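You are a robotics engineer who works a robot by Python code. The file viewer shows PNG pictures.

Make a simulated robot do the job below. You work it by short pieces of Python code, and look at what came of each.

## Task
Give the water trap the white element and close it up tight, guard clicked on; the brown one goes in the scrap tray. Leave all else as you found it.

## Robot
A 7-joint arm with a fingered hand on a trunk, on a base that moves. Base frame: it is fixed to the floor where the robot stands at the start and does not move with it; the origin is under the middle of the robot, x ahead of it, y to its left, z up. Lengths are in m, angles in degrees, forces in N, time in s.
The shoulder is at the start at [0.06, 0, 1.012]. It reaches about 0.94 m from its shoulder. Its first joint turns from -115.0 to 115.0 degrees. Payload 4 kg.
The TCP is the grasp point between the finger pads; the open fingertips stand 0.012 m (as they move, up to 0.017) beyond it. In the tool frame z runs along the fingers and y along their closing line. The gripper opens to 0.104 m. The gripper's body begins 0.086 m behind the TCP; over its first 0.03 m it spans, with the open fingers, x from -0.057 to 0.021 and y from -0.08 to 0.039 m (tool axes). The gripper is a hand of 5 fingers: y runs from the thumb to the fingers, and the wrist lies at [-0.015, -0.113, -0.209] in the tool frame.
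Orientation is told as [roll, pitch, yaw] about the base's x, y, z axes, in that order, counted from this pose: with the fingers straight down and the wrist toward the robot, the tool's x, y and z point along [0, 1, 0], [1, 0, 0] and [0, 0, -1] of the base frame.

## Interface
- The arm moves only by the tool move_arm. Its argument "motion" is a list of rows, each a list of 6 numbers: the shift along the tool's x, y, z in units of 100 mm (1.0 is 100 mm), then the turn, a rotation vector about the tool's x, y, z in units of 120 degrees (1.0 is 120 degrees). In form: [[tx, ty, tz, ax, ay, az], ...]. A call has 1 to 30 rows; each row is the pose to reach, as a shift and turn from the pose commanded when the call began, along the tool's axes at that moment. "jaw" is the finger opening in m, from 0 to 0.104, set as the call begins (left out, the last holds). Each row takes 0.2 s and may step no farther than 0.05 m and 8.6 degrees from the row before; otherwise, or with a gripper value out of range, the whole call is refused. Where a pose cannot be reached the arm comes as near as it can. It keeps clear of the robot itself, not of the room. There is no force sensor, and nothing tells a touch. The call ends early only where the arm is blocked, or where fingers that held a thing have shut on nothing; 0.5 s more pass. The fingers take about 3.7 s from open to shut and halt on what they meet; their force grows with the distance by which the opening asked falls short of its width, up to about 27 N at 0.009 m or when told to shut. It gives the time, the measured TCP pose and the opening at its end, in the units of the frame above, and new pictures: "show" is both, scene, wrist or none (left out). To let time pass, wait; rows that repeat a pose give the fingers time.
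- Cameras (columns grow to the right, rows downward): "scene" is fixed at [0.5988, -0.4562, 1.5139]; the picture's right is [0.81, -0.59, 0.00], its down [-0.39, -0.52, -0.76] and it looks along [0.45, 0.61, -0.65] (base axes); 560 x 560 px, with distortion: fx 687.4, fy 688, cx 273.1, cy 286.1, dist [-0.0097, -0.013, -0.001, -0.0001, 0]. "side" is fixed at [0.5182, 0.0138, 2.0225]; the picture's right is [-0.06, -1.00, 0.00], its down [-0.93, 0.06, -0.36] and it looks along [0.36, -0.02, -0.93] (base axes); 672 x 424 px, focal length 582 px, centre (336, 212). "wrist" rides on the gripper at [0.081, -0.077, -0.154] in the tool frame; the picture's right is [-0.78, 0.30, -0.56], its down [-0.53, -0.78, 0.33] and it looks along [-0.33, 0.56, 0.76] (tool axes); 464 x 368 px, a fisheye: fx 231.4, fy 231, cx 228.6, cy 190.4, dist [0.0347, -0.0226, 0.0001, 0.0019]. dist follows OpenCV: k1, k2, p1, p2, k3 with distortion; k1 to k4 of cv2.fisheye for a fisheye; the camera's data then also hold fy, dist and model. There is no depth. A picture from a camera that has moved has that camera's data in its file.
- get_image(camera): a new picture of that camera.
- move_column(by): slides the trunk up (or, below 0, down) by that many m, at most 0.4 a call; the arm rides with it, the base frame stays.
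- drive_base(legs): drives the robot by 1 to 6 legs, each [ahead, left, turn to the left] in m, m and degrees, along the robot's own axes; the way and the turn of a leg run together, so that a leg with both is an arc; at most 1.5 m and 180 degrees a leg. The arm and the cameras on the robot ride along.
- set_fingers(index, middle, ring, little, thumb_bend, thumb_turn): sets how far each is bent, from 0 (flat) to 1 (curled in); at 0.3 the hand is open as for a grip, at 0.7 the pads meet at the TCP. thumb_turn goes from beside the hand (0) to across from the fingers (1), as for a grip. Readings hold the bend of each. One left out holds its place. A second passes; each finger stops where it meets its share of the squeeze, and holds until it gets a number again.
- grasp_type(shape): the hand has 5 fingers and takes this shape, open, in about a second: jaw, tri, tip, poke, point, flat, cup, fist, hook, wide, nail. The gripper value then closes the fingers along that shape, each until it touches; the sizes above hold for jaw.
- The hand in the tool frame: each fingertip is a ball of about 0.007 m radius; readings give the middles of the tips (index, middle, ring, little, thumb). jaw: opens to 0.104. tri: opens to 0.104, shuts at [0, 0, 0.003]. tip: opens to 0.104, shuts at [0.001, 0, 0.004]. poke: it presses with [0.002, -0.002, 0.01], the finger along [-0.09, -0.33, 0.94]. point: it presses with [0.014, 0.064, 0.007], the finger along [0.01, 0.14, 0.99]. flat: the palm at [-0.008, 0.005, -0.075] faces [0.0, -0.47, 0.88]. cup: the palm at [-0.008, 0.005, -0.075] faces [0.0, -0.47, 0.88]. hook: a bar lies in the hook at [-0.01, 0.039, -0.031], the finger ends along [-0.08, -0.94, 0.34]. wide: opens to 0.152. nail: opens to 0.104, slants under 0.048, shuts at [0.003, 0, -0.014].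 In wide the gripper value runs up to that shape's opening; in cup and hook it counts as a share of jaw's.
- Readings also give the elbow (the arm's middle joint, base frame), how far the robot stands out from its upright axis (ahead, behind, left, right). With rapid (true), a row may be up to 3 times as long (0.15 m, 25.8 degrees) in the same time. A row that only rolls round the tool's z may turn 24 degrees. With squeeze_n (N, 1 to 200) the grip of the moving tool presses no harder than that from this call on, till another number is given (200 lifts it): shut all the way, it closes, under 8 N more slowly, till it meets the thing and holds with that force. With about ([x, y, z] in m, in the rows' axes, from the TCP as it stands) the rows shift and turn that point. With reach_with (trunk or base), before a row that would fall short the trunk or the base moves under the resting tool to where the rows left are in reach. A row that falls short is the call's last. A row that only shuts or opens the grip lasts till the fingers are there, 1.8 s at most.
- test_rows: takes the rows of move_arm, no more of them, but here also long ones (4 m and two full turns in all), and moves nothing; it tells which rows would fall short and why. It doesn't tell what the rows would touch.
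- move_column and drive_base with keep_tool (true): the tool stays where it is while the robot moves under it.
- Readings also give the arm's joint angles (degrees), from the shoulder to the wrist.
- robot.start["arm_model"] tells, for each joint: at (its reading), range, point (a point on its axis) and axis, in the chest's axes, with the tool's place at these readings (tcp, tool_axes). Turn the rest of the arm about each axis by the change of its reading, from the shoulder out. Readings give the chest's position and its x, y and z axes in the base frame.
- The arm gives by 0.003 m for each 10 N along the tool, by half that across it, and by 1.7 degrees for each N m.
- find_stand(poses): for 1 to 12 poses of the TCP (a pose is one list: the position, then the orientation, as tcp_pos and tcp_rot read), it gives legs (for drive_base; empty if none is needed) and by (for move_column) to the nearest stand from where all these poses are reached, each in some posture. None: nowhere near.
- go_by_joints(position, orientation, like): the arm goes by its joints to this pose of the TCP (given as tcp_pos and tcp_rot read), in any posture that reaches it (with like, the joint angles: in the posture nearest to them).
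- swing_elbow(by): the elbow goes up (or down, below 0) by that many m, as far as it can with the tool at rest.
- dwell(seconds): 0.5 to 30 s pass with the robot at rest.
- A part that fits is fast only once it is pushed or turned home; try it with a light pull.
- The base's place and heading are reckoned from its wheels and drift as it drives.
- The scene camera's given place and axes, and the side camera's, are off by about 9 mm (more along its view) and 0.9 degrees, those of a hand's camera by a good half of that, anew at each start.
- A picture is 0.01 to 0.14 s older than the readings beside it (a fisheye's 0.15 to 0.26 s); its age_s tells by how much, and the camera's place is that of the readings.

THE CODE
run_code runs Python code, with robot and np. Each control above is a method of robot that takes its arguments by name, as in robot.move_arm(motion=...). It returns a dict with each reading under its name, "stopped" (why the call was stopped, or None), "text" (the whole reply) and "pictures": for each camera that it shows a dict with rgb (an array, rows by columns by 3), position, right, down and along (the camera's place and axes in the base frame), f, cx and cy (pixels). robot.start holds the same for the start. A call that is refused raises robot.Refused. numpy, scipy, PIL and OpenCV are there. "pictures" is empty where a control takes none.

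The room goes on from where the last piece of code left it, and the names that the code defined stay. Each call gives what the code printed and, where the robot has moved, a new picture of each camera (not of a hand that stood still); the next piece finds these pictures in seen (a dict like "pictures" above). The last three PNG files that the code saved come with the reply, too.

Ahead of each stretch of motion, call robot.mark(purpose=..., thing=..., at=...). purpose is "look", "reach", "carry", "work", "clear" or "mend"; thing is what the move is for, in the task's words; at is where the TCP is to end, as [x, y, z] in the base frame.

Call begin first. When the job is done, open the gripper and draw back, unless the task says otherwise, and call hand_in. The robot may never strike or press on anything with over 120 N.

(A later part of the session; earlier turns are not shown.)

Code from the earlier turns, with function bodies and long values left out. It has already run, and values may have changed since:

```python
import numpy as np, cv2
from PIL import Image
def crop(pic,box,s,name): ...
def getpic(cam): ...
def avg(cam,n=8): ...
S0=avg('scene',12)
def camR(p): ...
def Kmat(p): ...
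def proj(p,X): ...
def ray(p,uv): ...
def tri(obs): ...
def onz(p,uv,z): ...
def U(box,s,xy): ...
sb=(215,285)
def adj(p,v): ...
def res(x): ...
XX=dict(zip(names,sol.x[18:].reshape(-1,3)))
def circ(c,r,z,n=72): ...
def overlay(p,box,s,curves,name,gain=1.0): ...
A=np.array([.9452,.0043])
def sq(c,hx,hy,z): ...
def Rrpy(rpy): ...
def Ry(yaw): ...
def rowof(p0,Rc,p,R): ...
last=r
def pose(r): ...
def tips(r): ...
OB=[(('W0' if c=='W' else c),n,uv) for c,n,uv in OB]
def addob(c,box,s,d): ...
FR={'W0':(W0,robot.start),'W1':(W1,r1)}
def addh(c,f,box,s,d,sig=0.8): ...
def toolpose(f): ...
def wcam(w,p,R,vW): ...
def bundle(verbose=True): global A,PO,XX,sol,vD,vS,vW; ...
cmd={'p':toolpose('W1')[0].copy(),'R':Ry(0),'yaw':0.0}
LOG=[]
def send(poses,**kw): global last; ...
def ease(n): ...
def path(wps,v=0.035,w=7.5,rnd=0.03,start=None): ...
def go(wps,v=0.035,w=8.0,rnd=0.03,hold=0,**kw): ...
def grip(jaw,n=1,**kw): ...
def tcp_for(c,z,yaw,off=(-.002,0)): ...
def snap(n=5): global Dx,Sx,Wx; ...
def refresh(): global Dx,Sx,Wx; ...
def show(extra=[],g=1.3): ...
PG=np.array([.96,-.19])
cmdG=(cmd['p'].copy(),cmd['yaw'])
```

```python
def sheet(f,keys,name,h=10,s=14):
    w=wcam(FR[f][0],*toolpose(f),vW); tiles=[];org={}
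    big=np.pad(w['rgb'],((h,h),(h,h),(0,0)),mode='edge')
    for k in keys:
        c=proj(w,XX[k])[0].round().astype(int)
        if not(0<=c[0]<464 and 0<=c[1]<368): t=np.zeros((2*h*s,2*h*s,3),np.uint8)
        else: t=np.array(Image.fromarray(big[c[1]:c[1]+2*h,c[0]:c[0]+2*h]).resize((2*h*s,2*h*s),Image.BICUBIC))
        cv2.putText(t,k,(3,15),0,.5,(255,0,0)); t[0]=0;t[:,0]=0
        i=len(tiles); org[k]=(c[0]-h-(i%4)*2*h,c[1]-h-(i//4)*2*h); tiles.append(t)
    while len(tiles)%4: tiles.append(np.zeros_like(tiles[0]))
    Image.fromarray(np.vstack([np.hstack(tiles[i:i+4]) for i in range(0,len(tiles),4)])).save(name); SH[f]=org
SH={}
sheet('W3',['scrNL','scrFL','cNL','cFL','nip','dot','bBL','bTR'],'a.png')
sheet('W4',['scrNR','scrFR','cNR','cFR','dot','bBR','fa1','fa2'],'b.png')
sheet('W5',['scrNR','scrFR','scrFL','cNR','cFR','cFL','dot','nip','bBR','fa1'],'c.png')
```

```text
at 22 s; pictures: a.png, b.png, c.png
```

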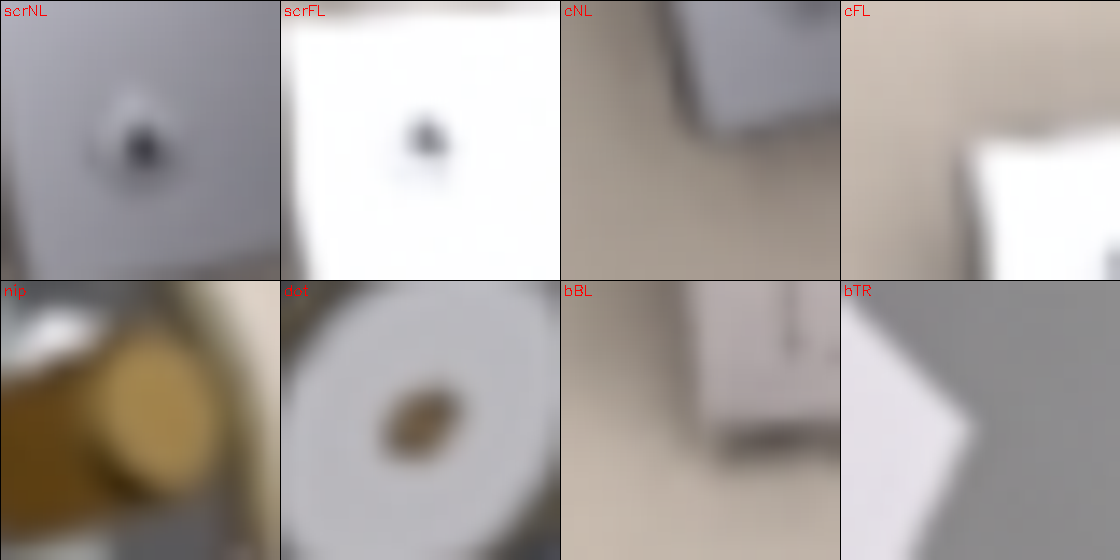

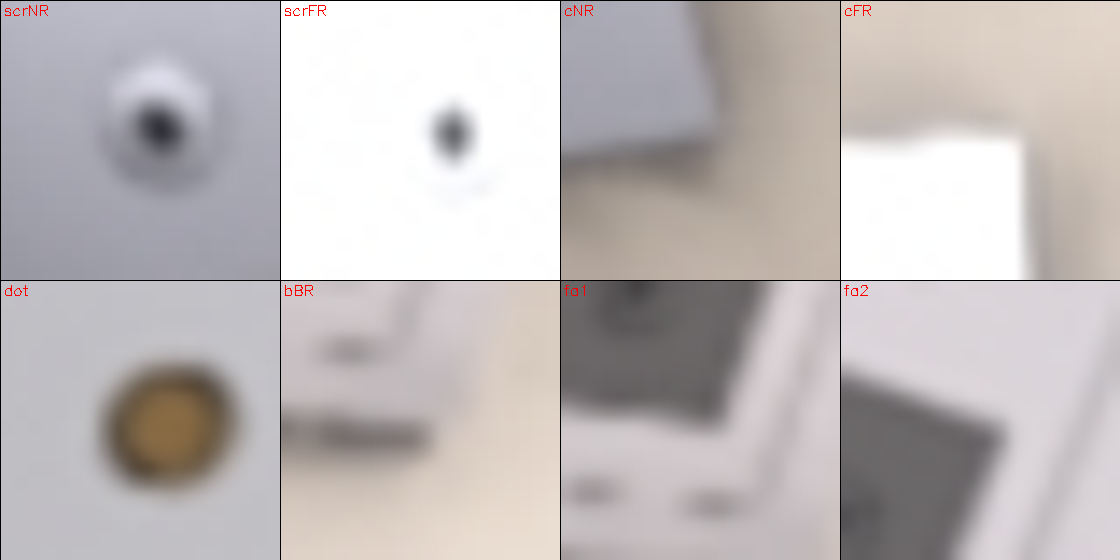

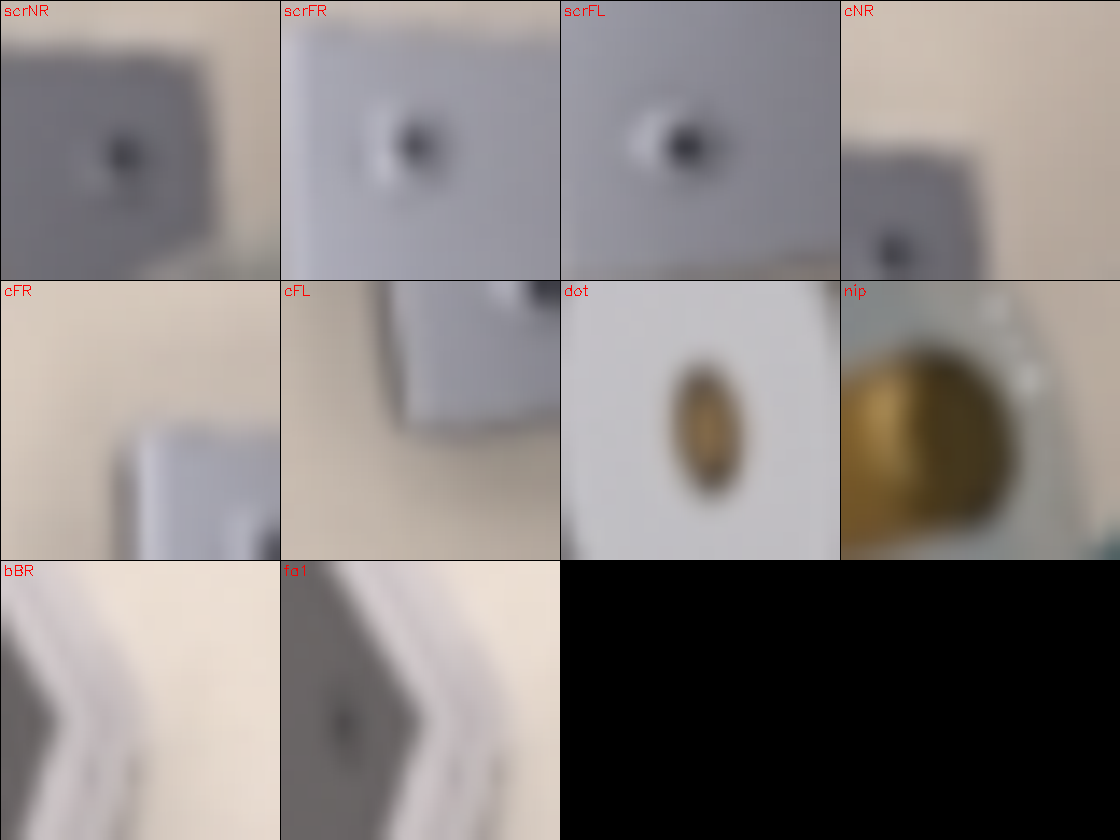

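```python
def addsheet(f,d,s=14):
    for k,xy in d.items(): OB.append((f,k,U(SH[f][k],s,xy)))
addsheet('W3',{'scrNL':(142,147),'scrFL':(427,139),'cNL':(703,141),'cFL':(968,139),'nip':(158,412),'dot':(422,424),'bTR':(977,424)})
addsheet('W4',{'scrNR':(159,128),'scrFR':(453,133),'cNR':(724,137),'cFR':(1022,134),'dot':(169,426),'fa1':(722,430),'fa2':(1009,430)})
addsheet('W5',{'scrNR':(122,156),'scrFR':(413,146),'scrFL':(685,146),'cNR':(975,153),'cFR':(137,428),'cFL':(406,436),'dot':(708,429),'nip':(960,437),'fa1':(427,718)})
# screw sockets in the scene picture
OB=[o for o in OB if not(o[0]=='S' and o[1].startswith('scr'))]
addob('S',sb,7,{'scrNL':(130,572),'scrNR':(495,983),'scrFR':(835,785)})
addh('W5','W5',(150,145),6,{0:(505,245),1:(596,305),4:(342,879)})
bundle()
for f in ['W3','W5']:
    p,R=PO[f]; print(f,p,R.T@(np.r_[A,p[2]]-p))
print(np.mean([pose(r)[0]-c for c,_,r in LOG],0))
```

```text
66.90308326036251
[[ 0.0007 -0.0103  0.0059 -0.0074 -0.0056  0.0144]
 [-0.0063  0.0054  0.0007 -0.0021 -0.0124 -0.0151]
 [ 0.0004  0.001  -0.0012 -0.0014  0.0025 -0.0004]
 [ 0.008   0.0016  0.0001  0.0006  0.0004 -0.0073]
 [-0.0004 -0.0011  0.001   0.0001  0.0009 -0.0003]
 [ 0.0011  0.001  -0.0013  0.0001 -0.0005 -0.0017]
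 [-0.     -0.0002 -0.0003 -0.0009 -0.0005 -0.0002]
 [ 0.      0.0006 -0.0003 -0.      0.0001  0.0006]
 [-0.0002 -0.0002  0.0008  0.0001  0.0001  0.001 ]]
hand res [-0.4  0.9 -0.  -0.1 -0.5  0.4 -0.1  0.5 -0.1  0.4 -0.4 -1.2  0.3  0.1
  0.3 -0.5  1.  -0.7  0.3  0.1  0.1 -0.4 -0.1 -0.9  1.5  1.2  0.1  0.4
 -0.2  0.2 -0.1  0.2]
bBL [1.0966 0.1878 0.8457] [0.0013 0.0011 0.0015]
bBR [ 1.0956 -0.2307  0.8457] [0.0013 0.0011 0.0015]
bTL [1.2441 0.1867 1.1075] [0.0016 0.0013 0.001 ]
bTR [ 1.2436 -0.2315  1.1075] [0.0015 0.0015 0.001 ]
cFL [1.0061 0.0697 0.849 ] [0.0006 0.0006 0.001 ]
cFR [ 1.005  -0.0687  0.8491] [0.0005 0.0006 0.001 ]
cNL [0.9064 0.0702 0.8491] [0.0006 0.0006 0.0009]
cNR [ 0.9063 -0.0686  0.8491] [0.0005 0.0006 0.001 ]
dot [ 1.1262 -0.1475  0.9024] [0.0009 0.0009 0.001 ]
fa1 [ 1.1015 -0.2159  0.86  ] [0.0009 0.001  0.0011]
fa2 [ 1.1503 -0.2162  0.9442] [0.0011 0.0011 0.001 ]
gtop [0.9556 0.0008 0.9673] [0.0005 0.0005 0.0009]
nip [0.9556 0.0006 0.9925] [0.0005 0.0005 0.0008]
scrFL [0.9938 0.0586 0.8512] [0.0006 0.0006 0.001 ]
scrFR [ 0.9935 -0.0572  0.8513] [0.0005 0.0006 0.001 ]
scrNL [0.9177 0.0586 0.8512] [0.0006 0.0006 0.001 ]
scrNR [ 0.9175 -0.0569  0.851 ] [0.0005 0.0006 0.001 ]
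tFL [1.3933 0.5436 0.844 ] [0.0036 0.0032 0.0028]
tNL [0.7605 0.5439 0.844 ] [0.002  0.0028 0.0028]
trFL [1.1006 0.4882 0.8775] [0.0021 0.0023 0.0019]
trFR [1.1038 0.3337 0.8778] [0.0019 0.0017 0.0019]
trNL [0.985  0.4839 0.8776] [0.0019 0.0023 0.0018]
trNR [0.9889 0.33   0.8777] [0.0016 0.0017 0.0018]
wtop [0.8757 0.198  0.8817] [0.0009 0.0009 0.0012]
A [0.9556 0.0008]
W3 [ 0.9542 -0.0001  0.9655] [ 0.0015  0.0006 -0.    ]
W5 [ 0.9527 -0.001   0.9608] [ 0.0017 -0.003  -0.    ]
[-0.0017 -0.001   0.0003]
at 22 s; pictures: none, as the robot has not moved
```

```python
off=np.array([-.0018,-.0011,.0004]); cmd['p']=cmd['p']+off; cmdG=(cmdG[0]+off,cmdG[1]); LOG=[]
robot.mark(purpose='reach',thing='bowl of the water trap',at=[A[0],A[1],.958])
go([[A[0],A[1],.958,-120]],v=.002,jaw=0.0,hold=7); print(last['fingertips'])
snap(); Wb0=Wx;Sb0=Sx
robot.mark(purpose='work',thing='bowl of the water trap',at=[A[0],A[1],.9585])
go([[A[0],A[1],.9585,-37]],w=12); print(last['fingertips'])
snap();show([circ(A,.026,.897),XX['nip'][None]])
overlay(Wb0,(150,145,310,305),6,[],'c.png',1.3)
```

```text
t 24.8 tcp [ 0.9561 -0.0007  0.9569] [0.0, -0.3, -120.3] err mm [ 0.5 -1.5 -1.1] deg [-0.3  0.2 -0.3] gap 0.0435 stopped None
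[[0.0087, 0.0274, 0.0039], [-0.0093, 0.0283, 0.0043], [-0.0251, -0.0071, -0.056], [-0.0361, -0.0083, -0.062], [0.0002, -0.0303, 0.0029]]
t 27.1 tcp [0.957  0.0024 0.9579] [-0.3, 0.0, -37.2] err mm [ 1.4  1.6 -0.6] deg [-0.2  0.2 -0.2] gap 0.0356 stopped None
[[0.0083, 0.0256, 0.003], [-0.0093, 0.0271, 0.0039], [-0.0251, -0.0039, -0.066], [-0.0362, -0.005, -0.0703], [-0.0012, -0.0286, 0.003]]
scene box (214, 265)
at 27 s; pictures: scene, wrist, side, a.png, b.png, c.png
```

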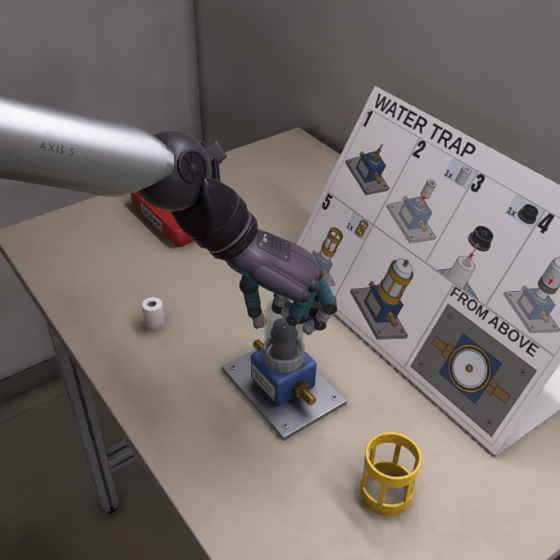

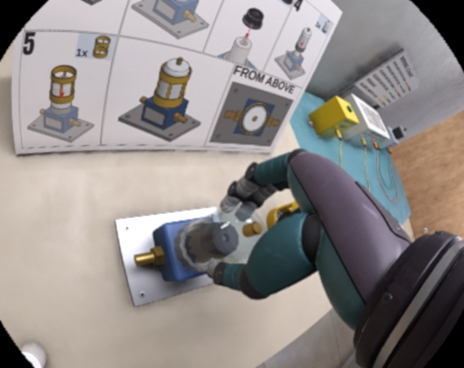

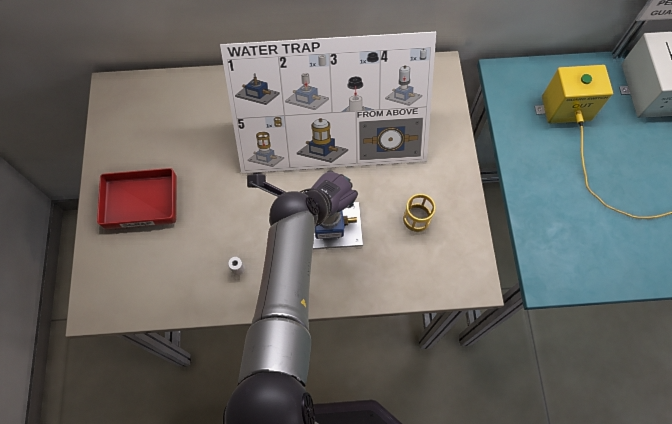

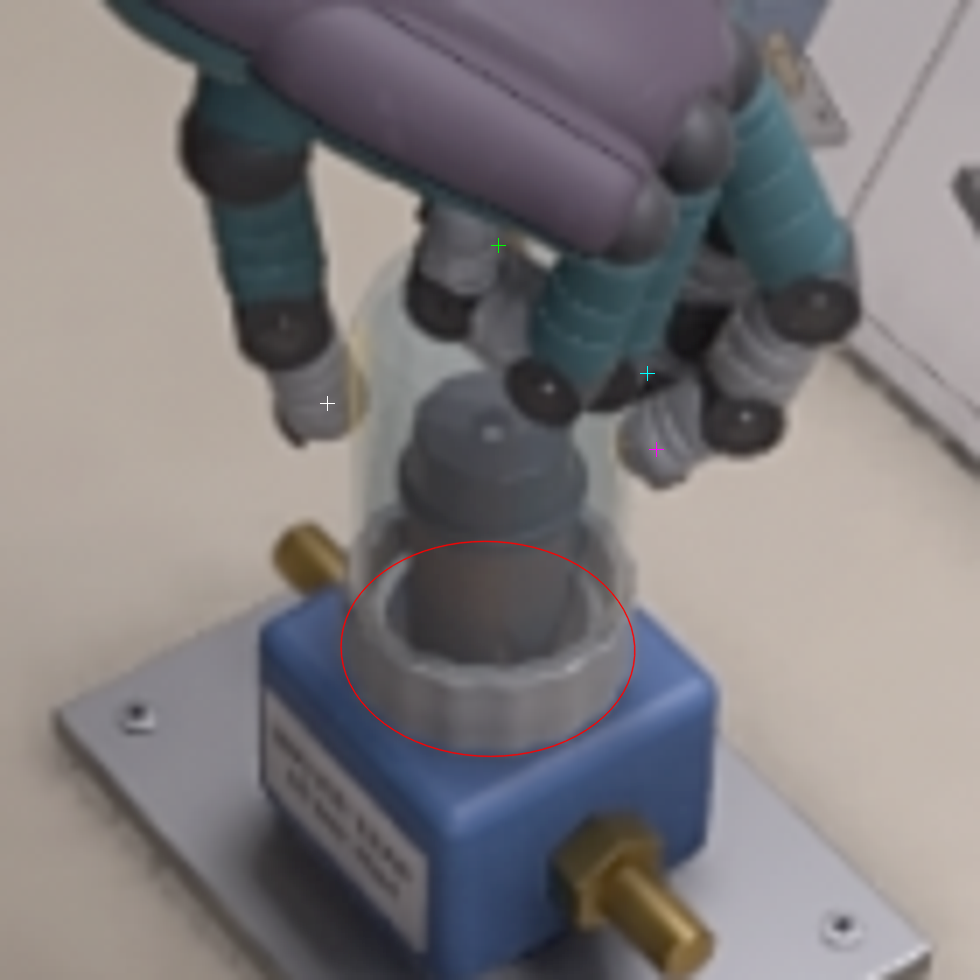

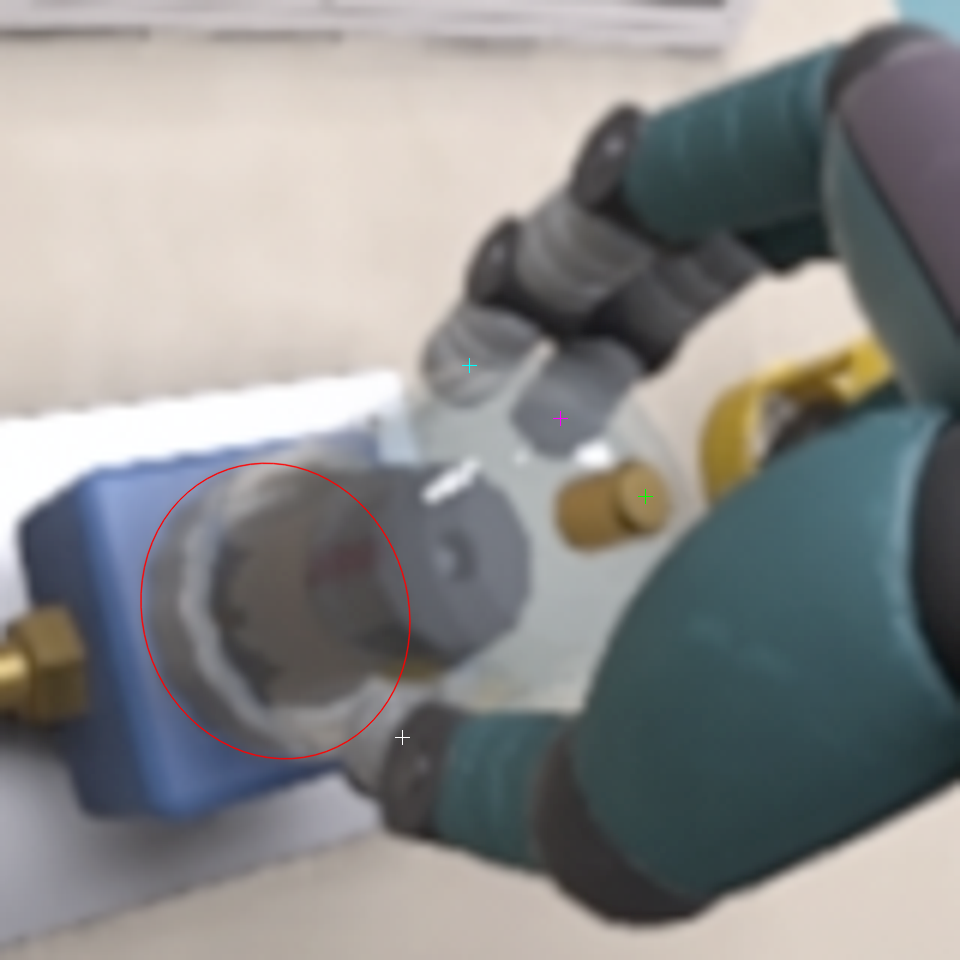

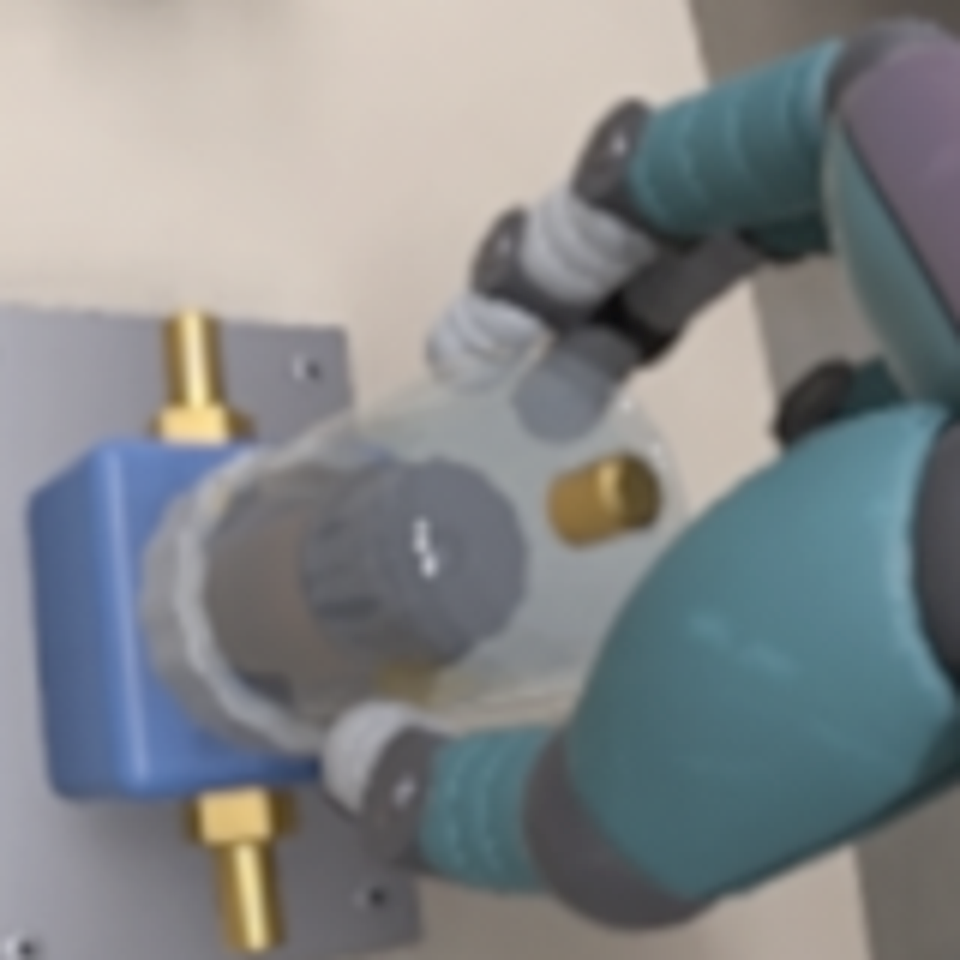

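```python
Sb1=Sx;Wb1=Wx
robot.mark(purpose='work',thing='bowl of the water trap',at=[A[0],A[1],.962])
go([[A[0],A[1],.962,120]],w=14); print(last['fingertips'],last['joint angles'])
snap();show([circ(A,.026,.897),XX['nip'][None]])
```

```text
t 30.4 tcp [0.9548 0.0008 0.9598] [0.2, 0.0, 119.6] err mm [-0.8  0.  -2.2] deg [-0.1  0.2 -0.4] gap 0.0357 stopped None
[[0.0104, 0.0263, 0.004], [-0.0093, 0.0271, 0.0039], [-0.0251, -0.0039, -0.066], [-0.0362, -0.005, -0.0703], [0.0013, -0.0288, 0.0028]] [25.2, 50.9, 35.3, 56.6, 5.9, 96.4, -116.7]
scene box (214, 265)
at 30 s; pictures: scene, wrist, side, a.png, b.png
```

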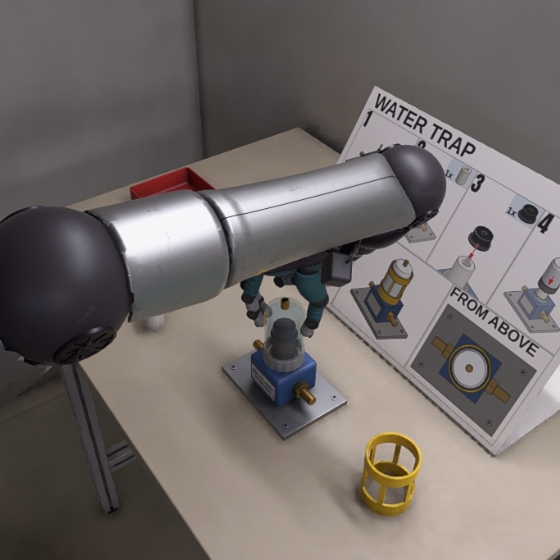

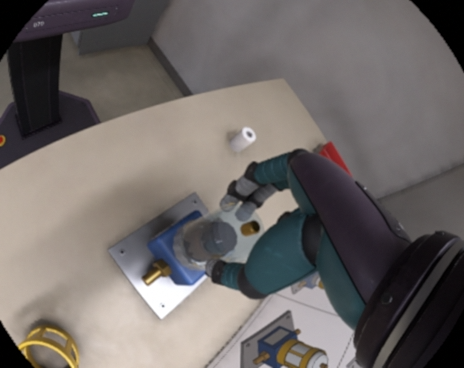

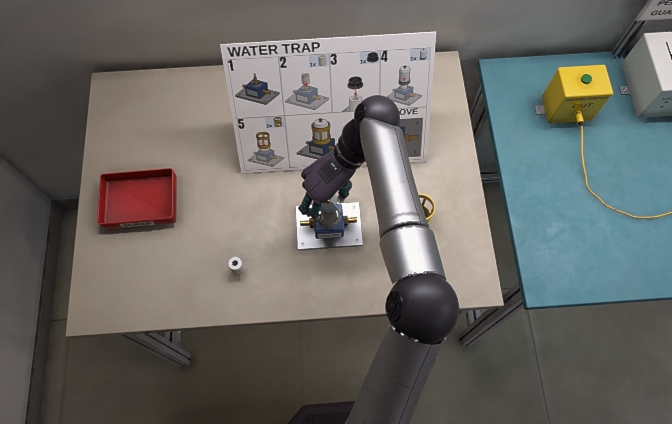

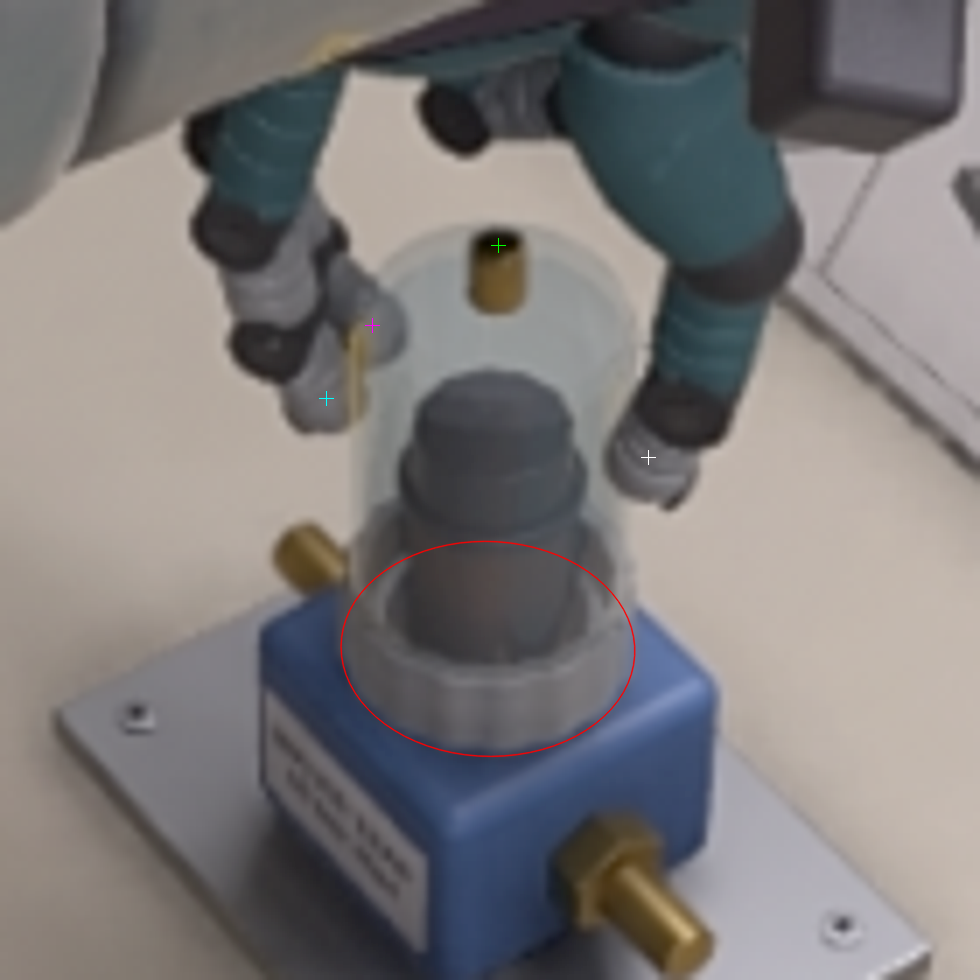

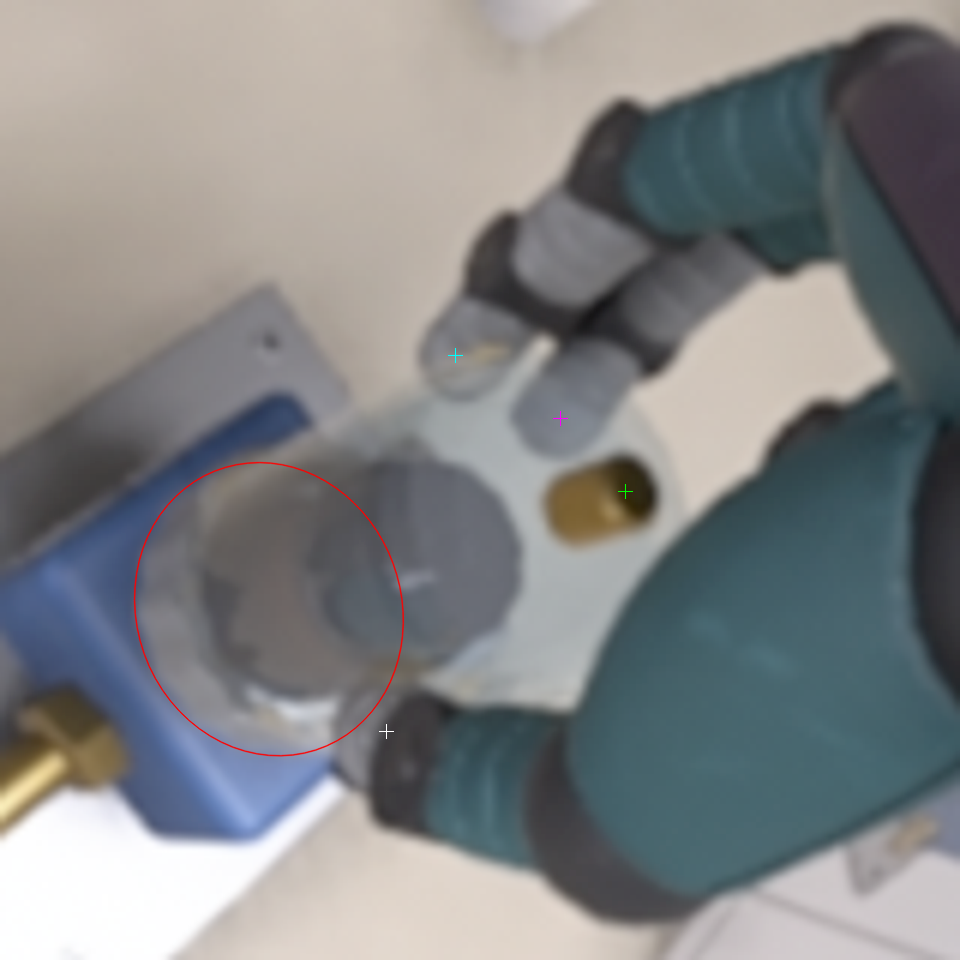

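```python
Sb2=Sx
def strip(pics,box,s,name,g=1.0,vert=False,stretch=False):
    t=[]
    for p in pics:
        im=Image.fromarray(p['rgb']).crop(box); im=np.array(im.resize((im.width*s,im.height*s),Image.BICUBIC)).astype(float)
        if stretch: lo,hi=np.percentile(im,[1,99.5]); im=np.clip((im-lo)/(hi-lo),0,1)*255
        t.append((255*(im/255)**(1/g)).astype(np.uint8))
    Image.fromarray(np.vstack(t) if vert else np.hstack(t)).save(name)
strip([Sb0,Sb1,Sb2],(255,350,315,378),14,'a.png',vert=True,stretch=True)
strip([S0,Sb2],(273,290,297,318),20,'b.png')
def nipc(p,box=(276,285,295,316)):
    a=p['rgb'][box[1]:box[3],box[0]:box[2]].astype(float); m=np.clip((a[...,0]-a[...,2])/(a.sum(2)+1)-.1,0,None)
    return m[:,6:12].mean(1).round(2)
print(nipc(S0));print(nipc(Sb2)); print(proj(Sx,[XX['nip'],XX['nip']+[0,0,.001]]))
```

```text
[0.   0.   0.   0.   0.   0.   0.   0.   0.   0.   0.   0.   0.   0.04
 0.1  0.13 0.14 0.18 0.23 0.31 0.34 0.34 0.33 0.29 0.18 0.02 0.   0.
 0.   0.   0.  ]
[0.01 0.   0.   0.   0.   0.   0.   0.   0.   0.   0.   0.   0.   0.01
 0.37 0.4  0.24 0.17 0.19 0.2  0.21 0.21 0.2  0.15 0.03 0.   0.   0.
 0.   0.   0.  ]
[[284.707  299.4993]
 [284.7244 298.8502]]
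at 30 s; pictures: a.png, b.png
```

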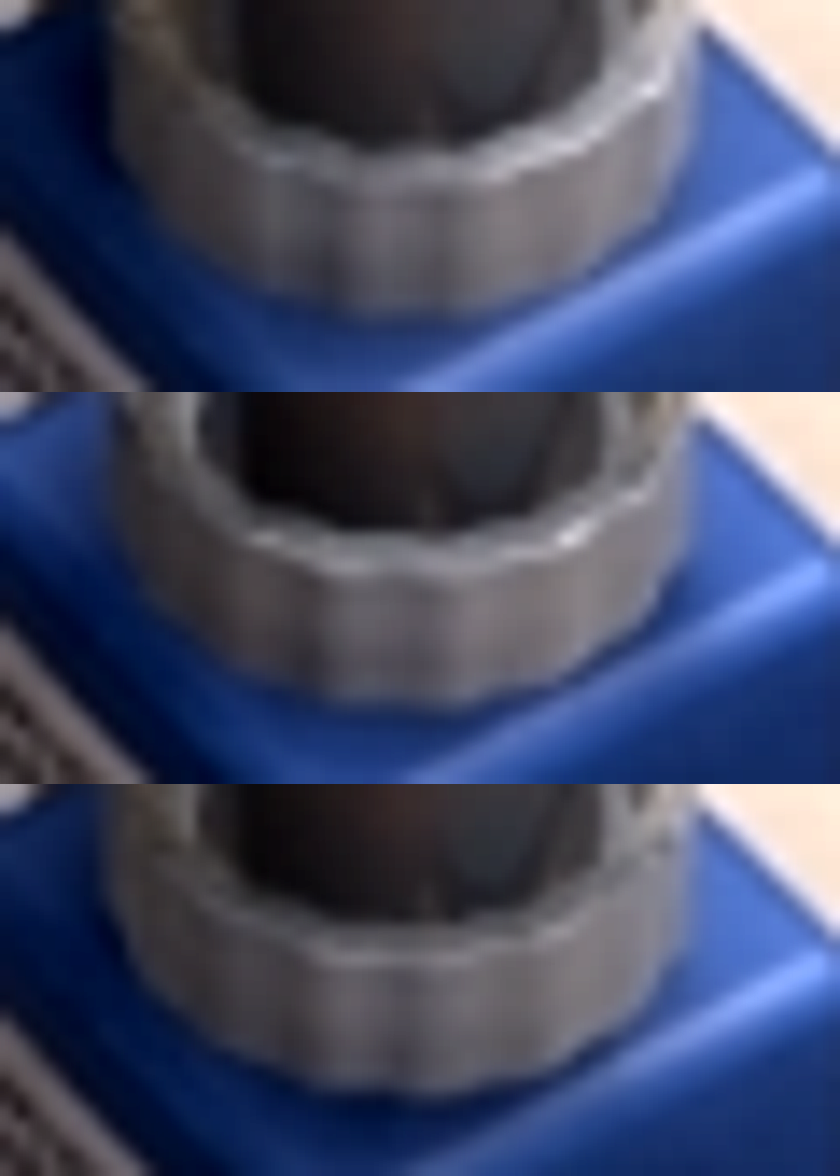

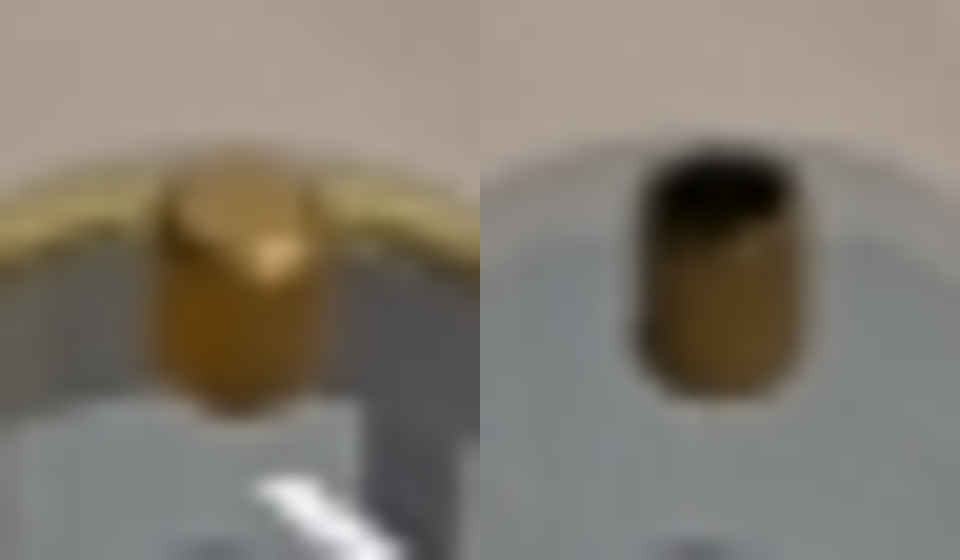

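```python
robot.mark(purpose='work',thing='bowl of the water trap',at=[A[0],A[1],.959])
go([[A[0],A[1],.959,120]],v=.005,jaw=.060,hold=4)
go([[A[0],A[1],.959,-120]],w=22)
grip(0.0)
robot.mark(purpose='work',thing='bowl of the water trap',at=[A[0],A[1],.9625])
go([[A[0],A[1],.9625,0]],w=14); print(last['fingertips'])
snap();show([circ(A,.026,.897),XX['nip'][None]]);Sb3=Sx
strip([Sb0,Sb2,Sb3],(255,350,315,378),14,'c.png',vert=True,stretch=True)
```

```text
t 32.0 tcp [0.9569 0.     0.9598] [0.1, 0.2, 119.7] err mm [ 1.3 -0.8  0.8] deg [-0.2 -0.  -0.3] gap 0.0599 stopped None
t 35.8 tcp [0.9568 0.0005 0.9597] [0.1, -0.1, -120.3] err mm [ 1.2 -0.3  0.7] deg [-0.1 -0.  -0.3] gap 0.0595 stopped None
t 37.4 tcp [0.9572 0.0006 0.9583] [0.0, 0.0, -120.3] err mm [ 1.6 -0.2 -0.7] deg [ 0.   0.  -0.3] gap 0.0387 stopped None
 tips [[0.0092, 0.0272, 0.0043], [-0.0077, 0.0281, 0.0026], [-0.0243, -0.007, -0.0615], [-0.0364, -0.0076, -0.0663], [0.0016, -0.0289, 0.0032]] bend [0.55, 0.54, 0.99, 1.0, 0.55, 1.0]
t 40.3 tcp [0.9542 0.0022 0.9593] [-0.3, 0.3, -0.2] err mm [-1.4  1.4 -3.2] deg [-0.3  0.3 -0.2] gap 0.037 stopped None
[[0.0092, 0.0272, 0.0043], [-0.0092, 0.0282, 0.0029], [-0.0251, -0.005, -0.0653], [-0.0371, -0.0045, -0.0702], [0.0016, -0.0289, 0.0032]]
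scene box (213, 264)
at 40 s; pictures: scene, wrist, side, a.png, b.png, c.png
```

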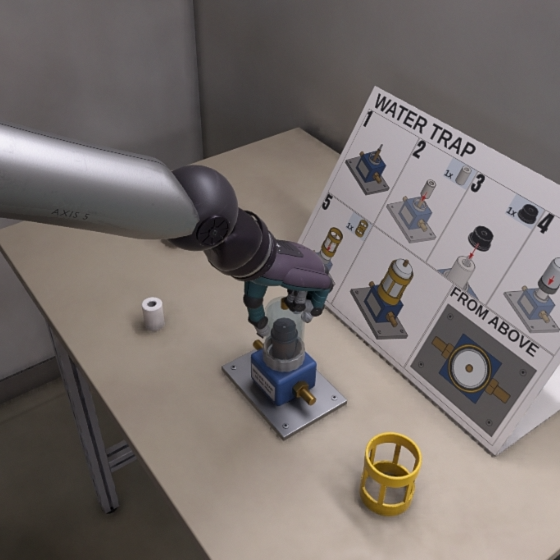

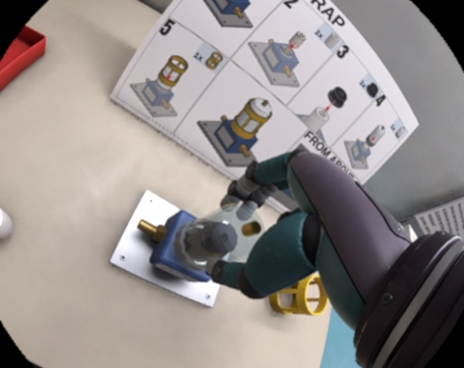

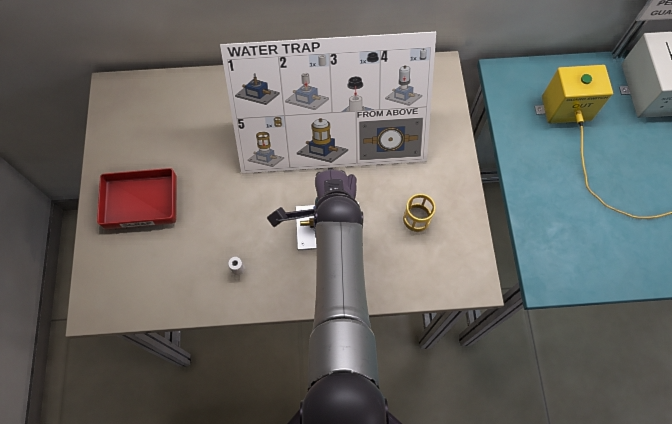

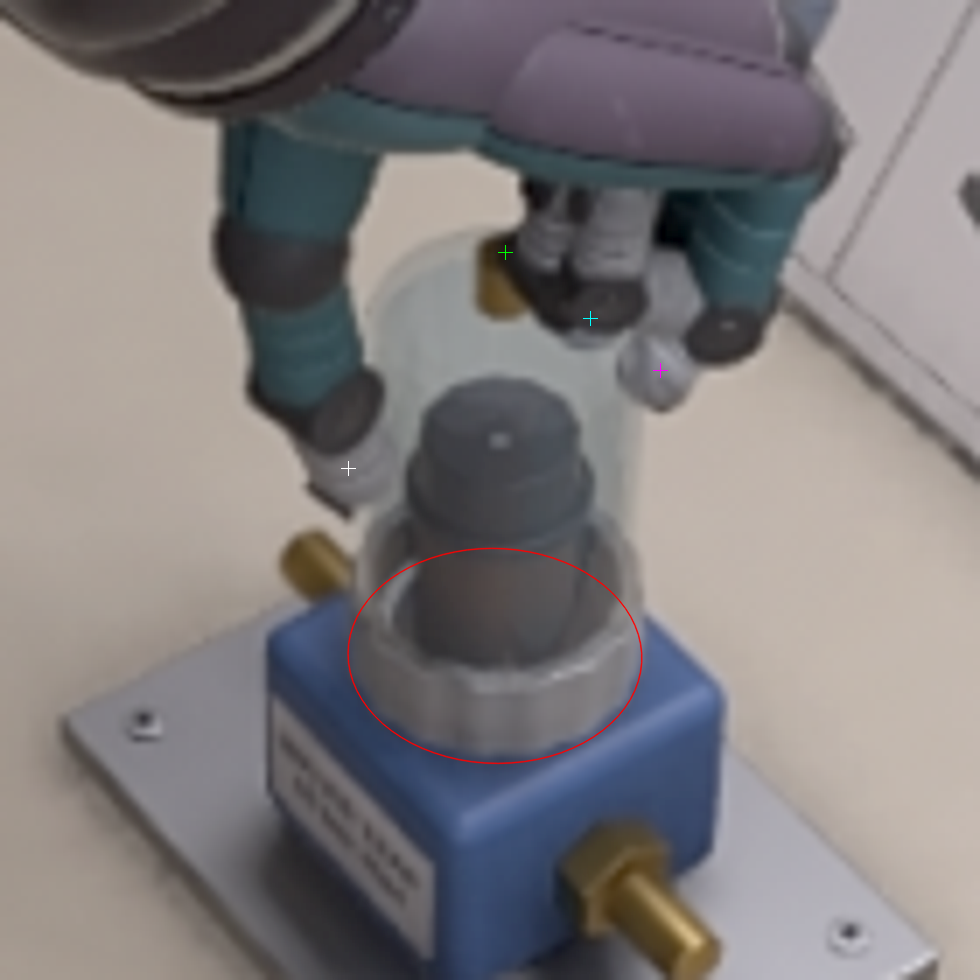

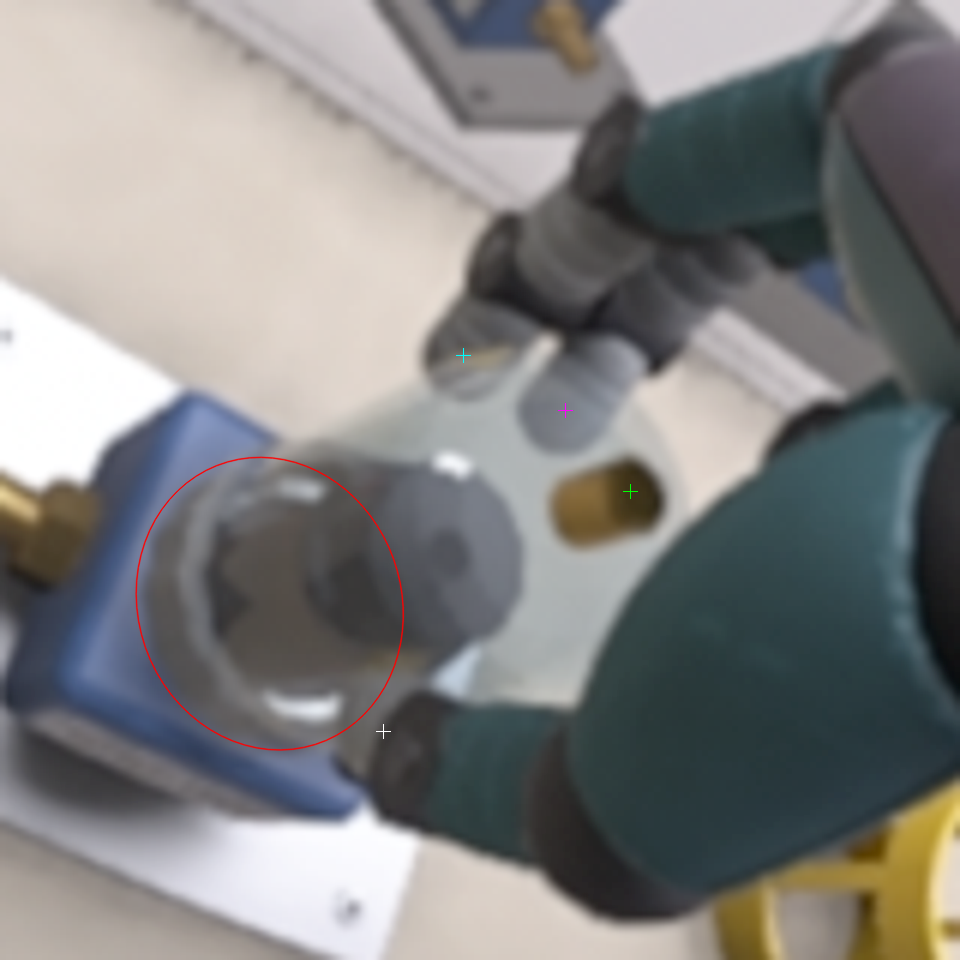

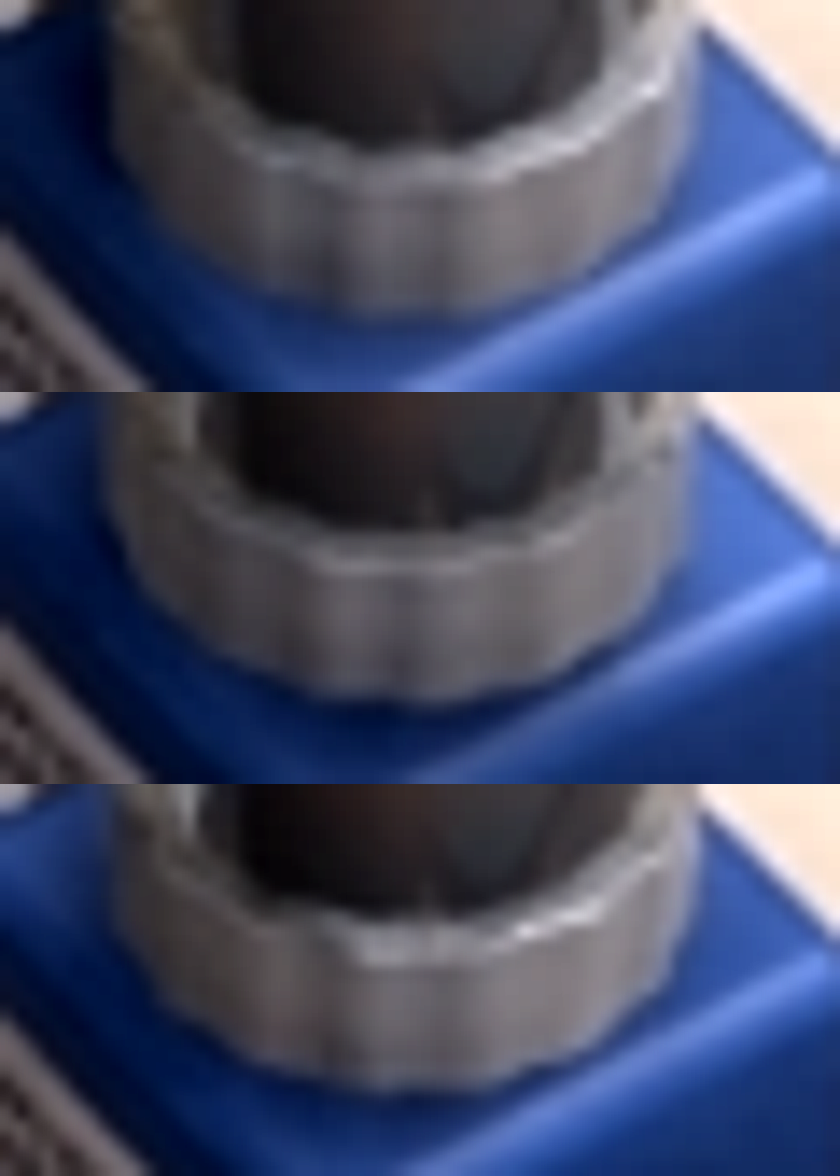

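```python
robot.mark(purpose='work',thing='bowl of the water trap',at=[A[0],A[1],.963])
go([[A[0],A[1],.963,120]],w=14); print(last['fingertips'])
snap();Sb4=Sx
strip([Sb0,Sb3,Sb4],(255,350,315,378),14,'a.png',vert=True,stretch=True)
strip([S0,Sb2,Sb4],(273,290,297,318),16,'b.png')
```

```text
t 43.1 tcp [ 0.9549 -0.      0.961 ] [0.1, 0.2, 120.0] err mm [-0.7 -0.8 -2. ] deg [-0.2 -0.  -0. ] gap 0.0364 stopped None
[[0.0104, 0.0274, 0.0041], [-0.0085, 0.0275, 0.0039], [-0.0255, -0.0046, -0.0666], [-0.0371, -0.0053, -0.0714], [0.0016, -0.0289, 0.0032]]
at 43 s; pictures: scene, wrist, side, a.png, b.png
```

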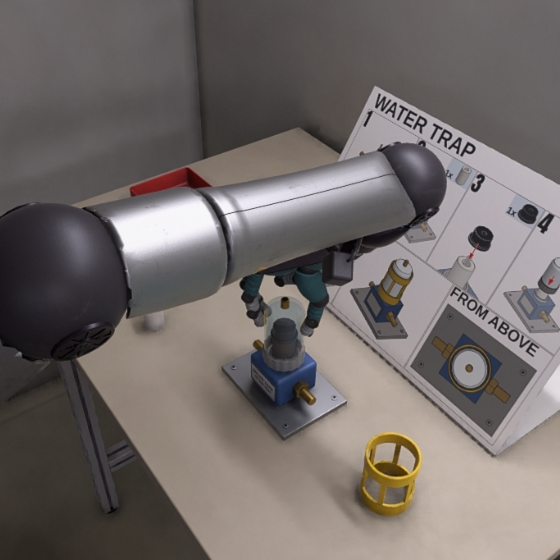

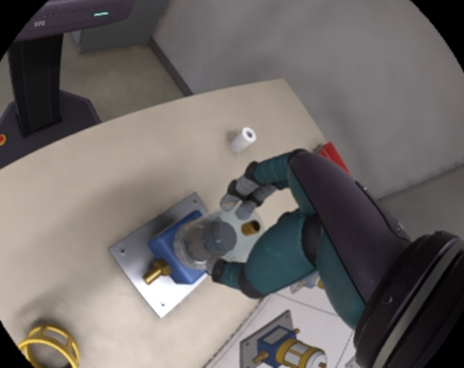

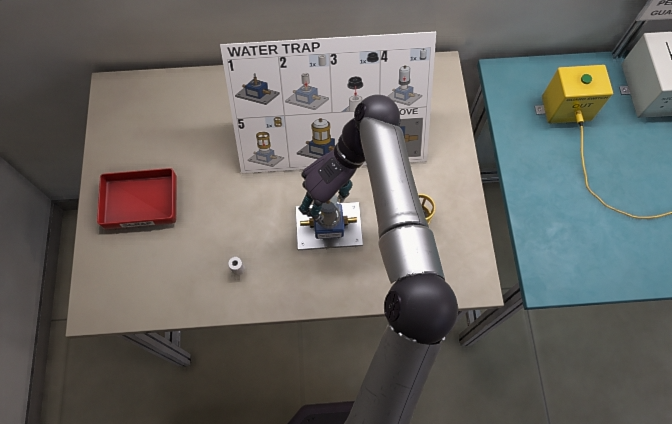

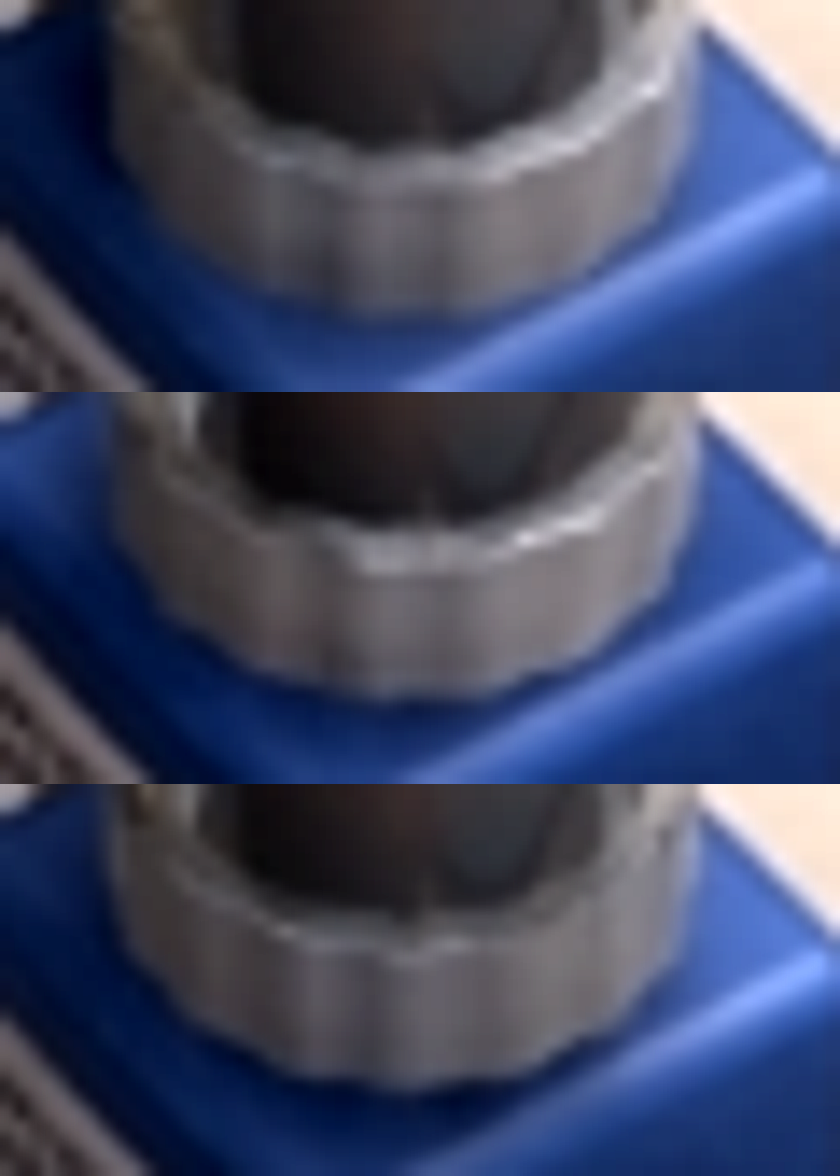

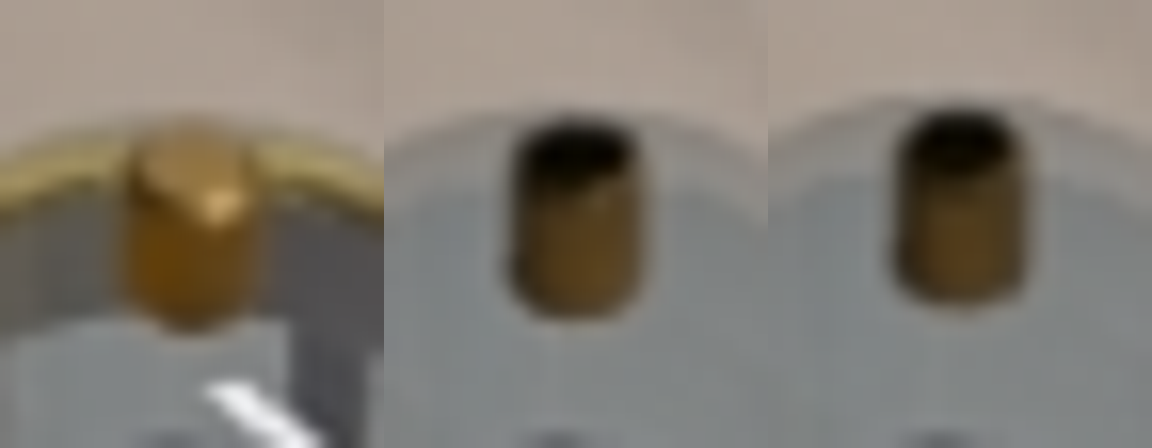

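```python
robot.mark(purpose='work',thing='bowl of the water trap',at=[A[0],A[1],.960])
go([[A[0],A[1],.960,120]],v=.005,jaw=.060,hold=4)
go([[A[0],A[1],.960,-120]],w=22)
grip(0.0)
robot.mark(purpose='work',thing='bowl of the water trap',at=[A[0],A[1],.9635])
go([[A[0],A[1],.9635,-20]],w=14); print(last['fingertips'])
snap();show([circ(A,.026,.897),XX['nip'][None]]);Sb5=Sx
strip([Sb0,Sb4,Sb5],(255,350,315,378),14,'c.png',vert=True,stretch=True)
```

```text
t 44.4 tcp [ 0.9558 -0.0005  0.9596] [0.1, 0.1, 120.0] err mm [ 0.2 -1.3 -0.4] deg [-0.1  0.  -0. ] gap 0.0601 stopped None
t 48.1 tcp [0.9555 0.0001 0.9591] [0.2, -0.1, -120.4] err mm [-0.1 -0.7 -0.9] deg [-0.2 -0.1 -0.4] gap 0.0595 stopped None
t 49.8 tcp [0.9558 0.0011 0.9583] [0.1, 0.0, -120.2] err mm [ 0.2  0.3 -1.7] deg [-0.1 -0.1 -0.2] gap 0.0379 stopped None
 tips [[0.0092, 0.028, 0.0043], [-0.0093, 0.0281, 0.0036], [-0.0247, -0.0069, -0.061], [-0.0358, -0.0082, -0.0669], [0.0005, -0.0282, 0.0035]] bend [0.54, 0.54, 0.99, 1.0, 0.55, 1.0]
t 52.2 tcp [0.9561 0.0022 0.9587] [-0.4, -0.1, -19.8] err mm [ 0.5  1.4 -4.8] deg [-0.4  0.   0.2] gap 0.0359 stopped None
[[0.0086, 0.0278, 0.0045], [-0.0108, 0.0274, 0.0047], [-0.0255, -0.0052, -0.0651], [-0.037, -0.0063, -0.071], [0.0001, -0.0292, 0.0026]]
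scene box (213, 264)
at 52 s; pictures: scene, wrist, side, a.png, b.png, c.png
```

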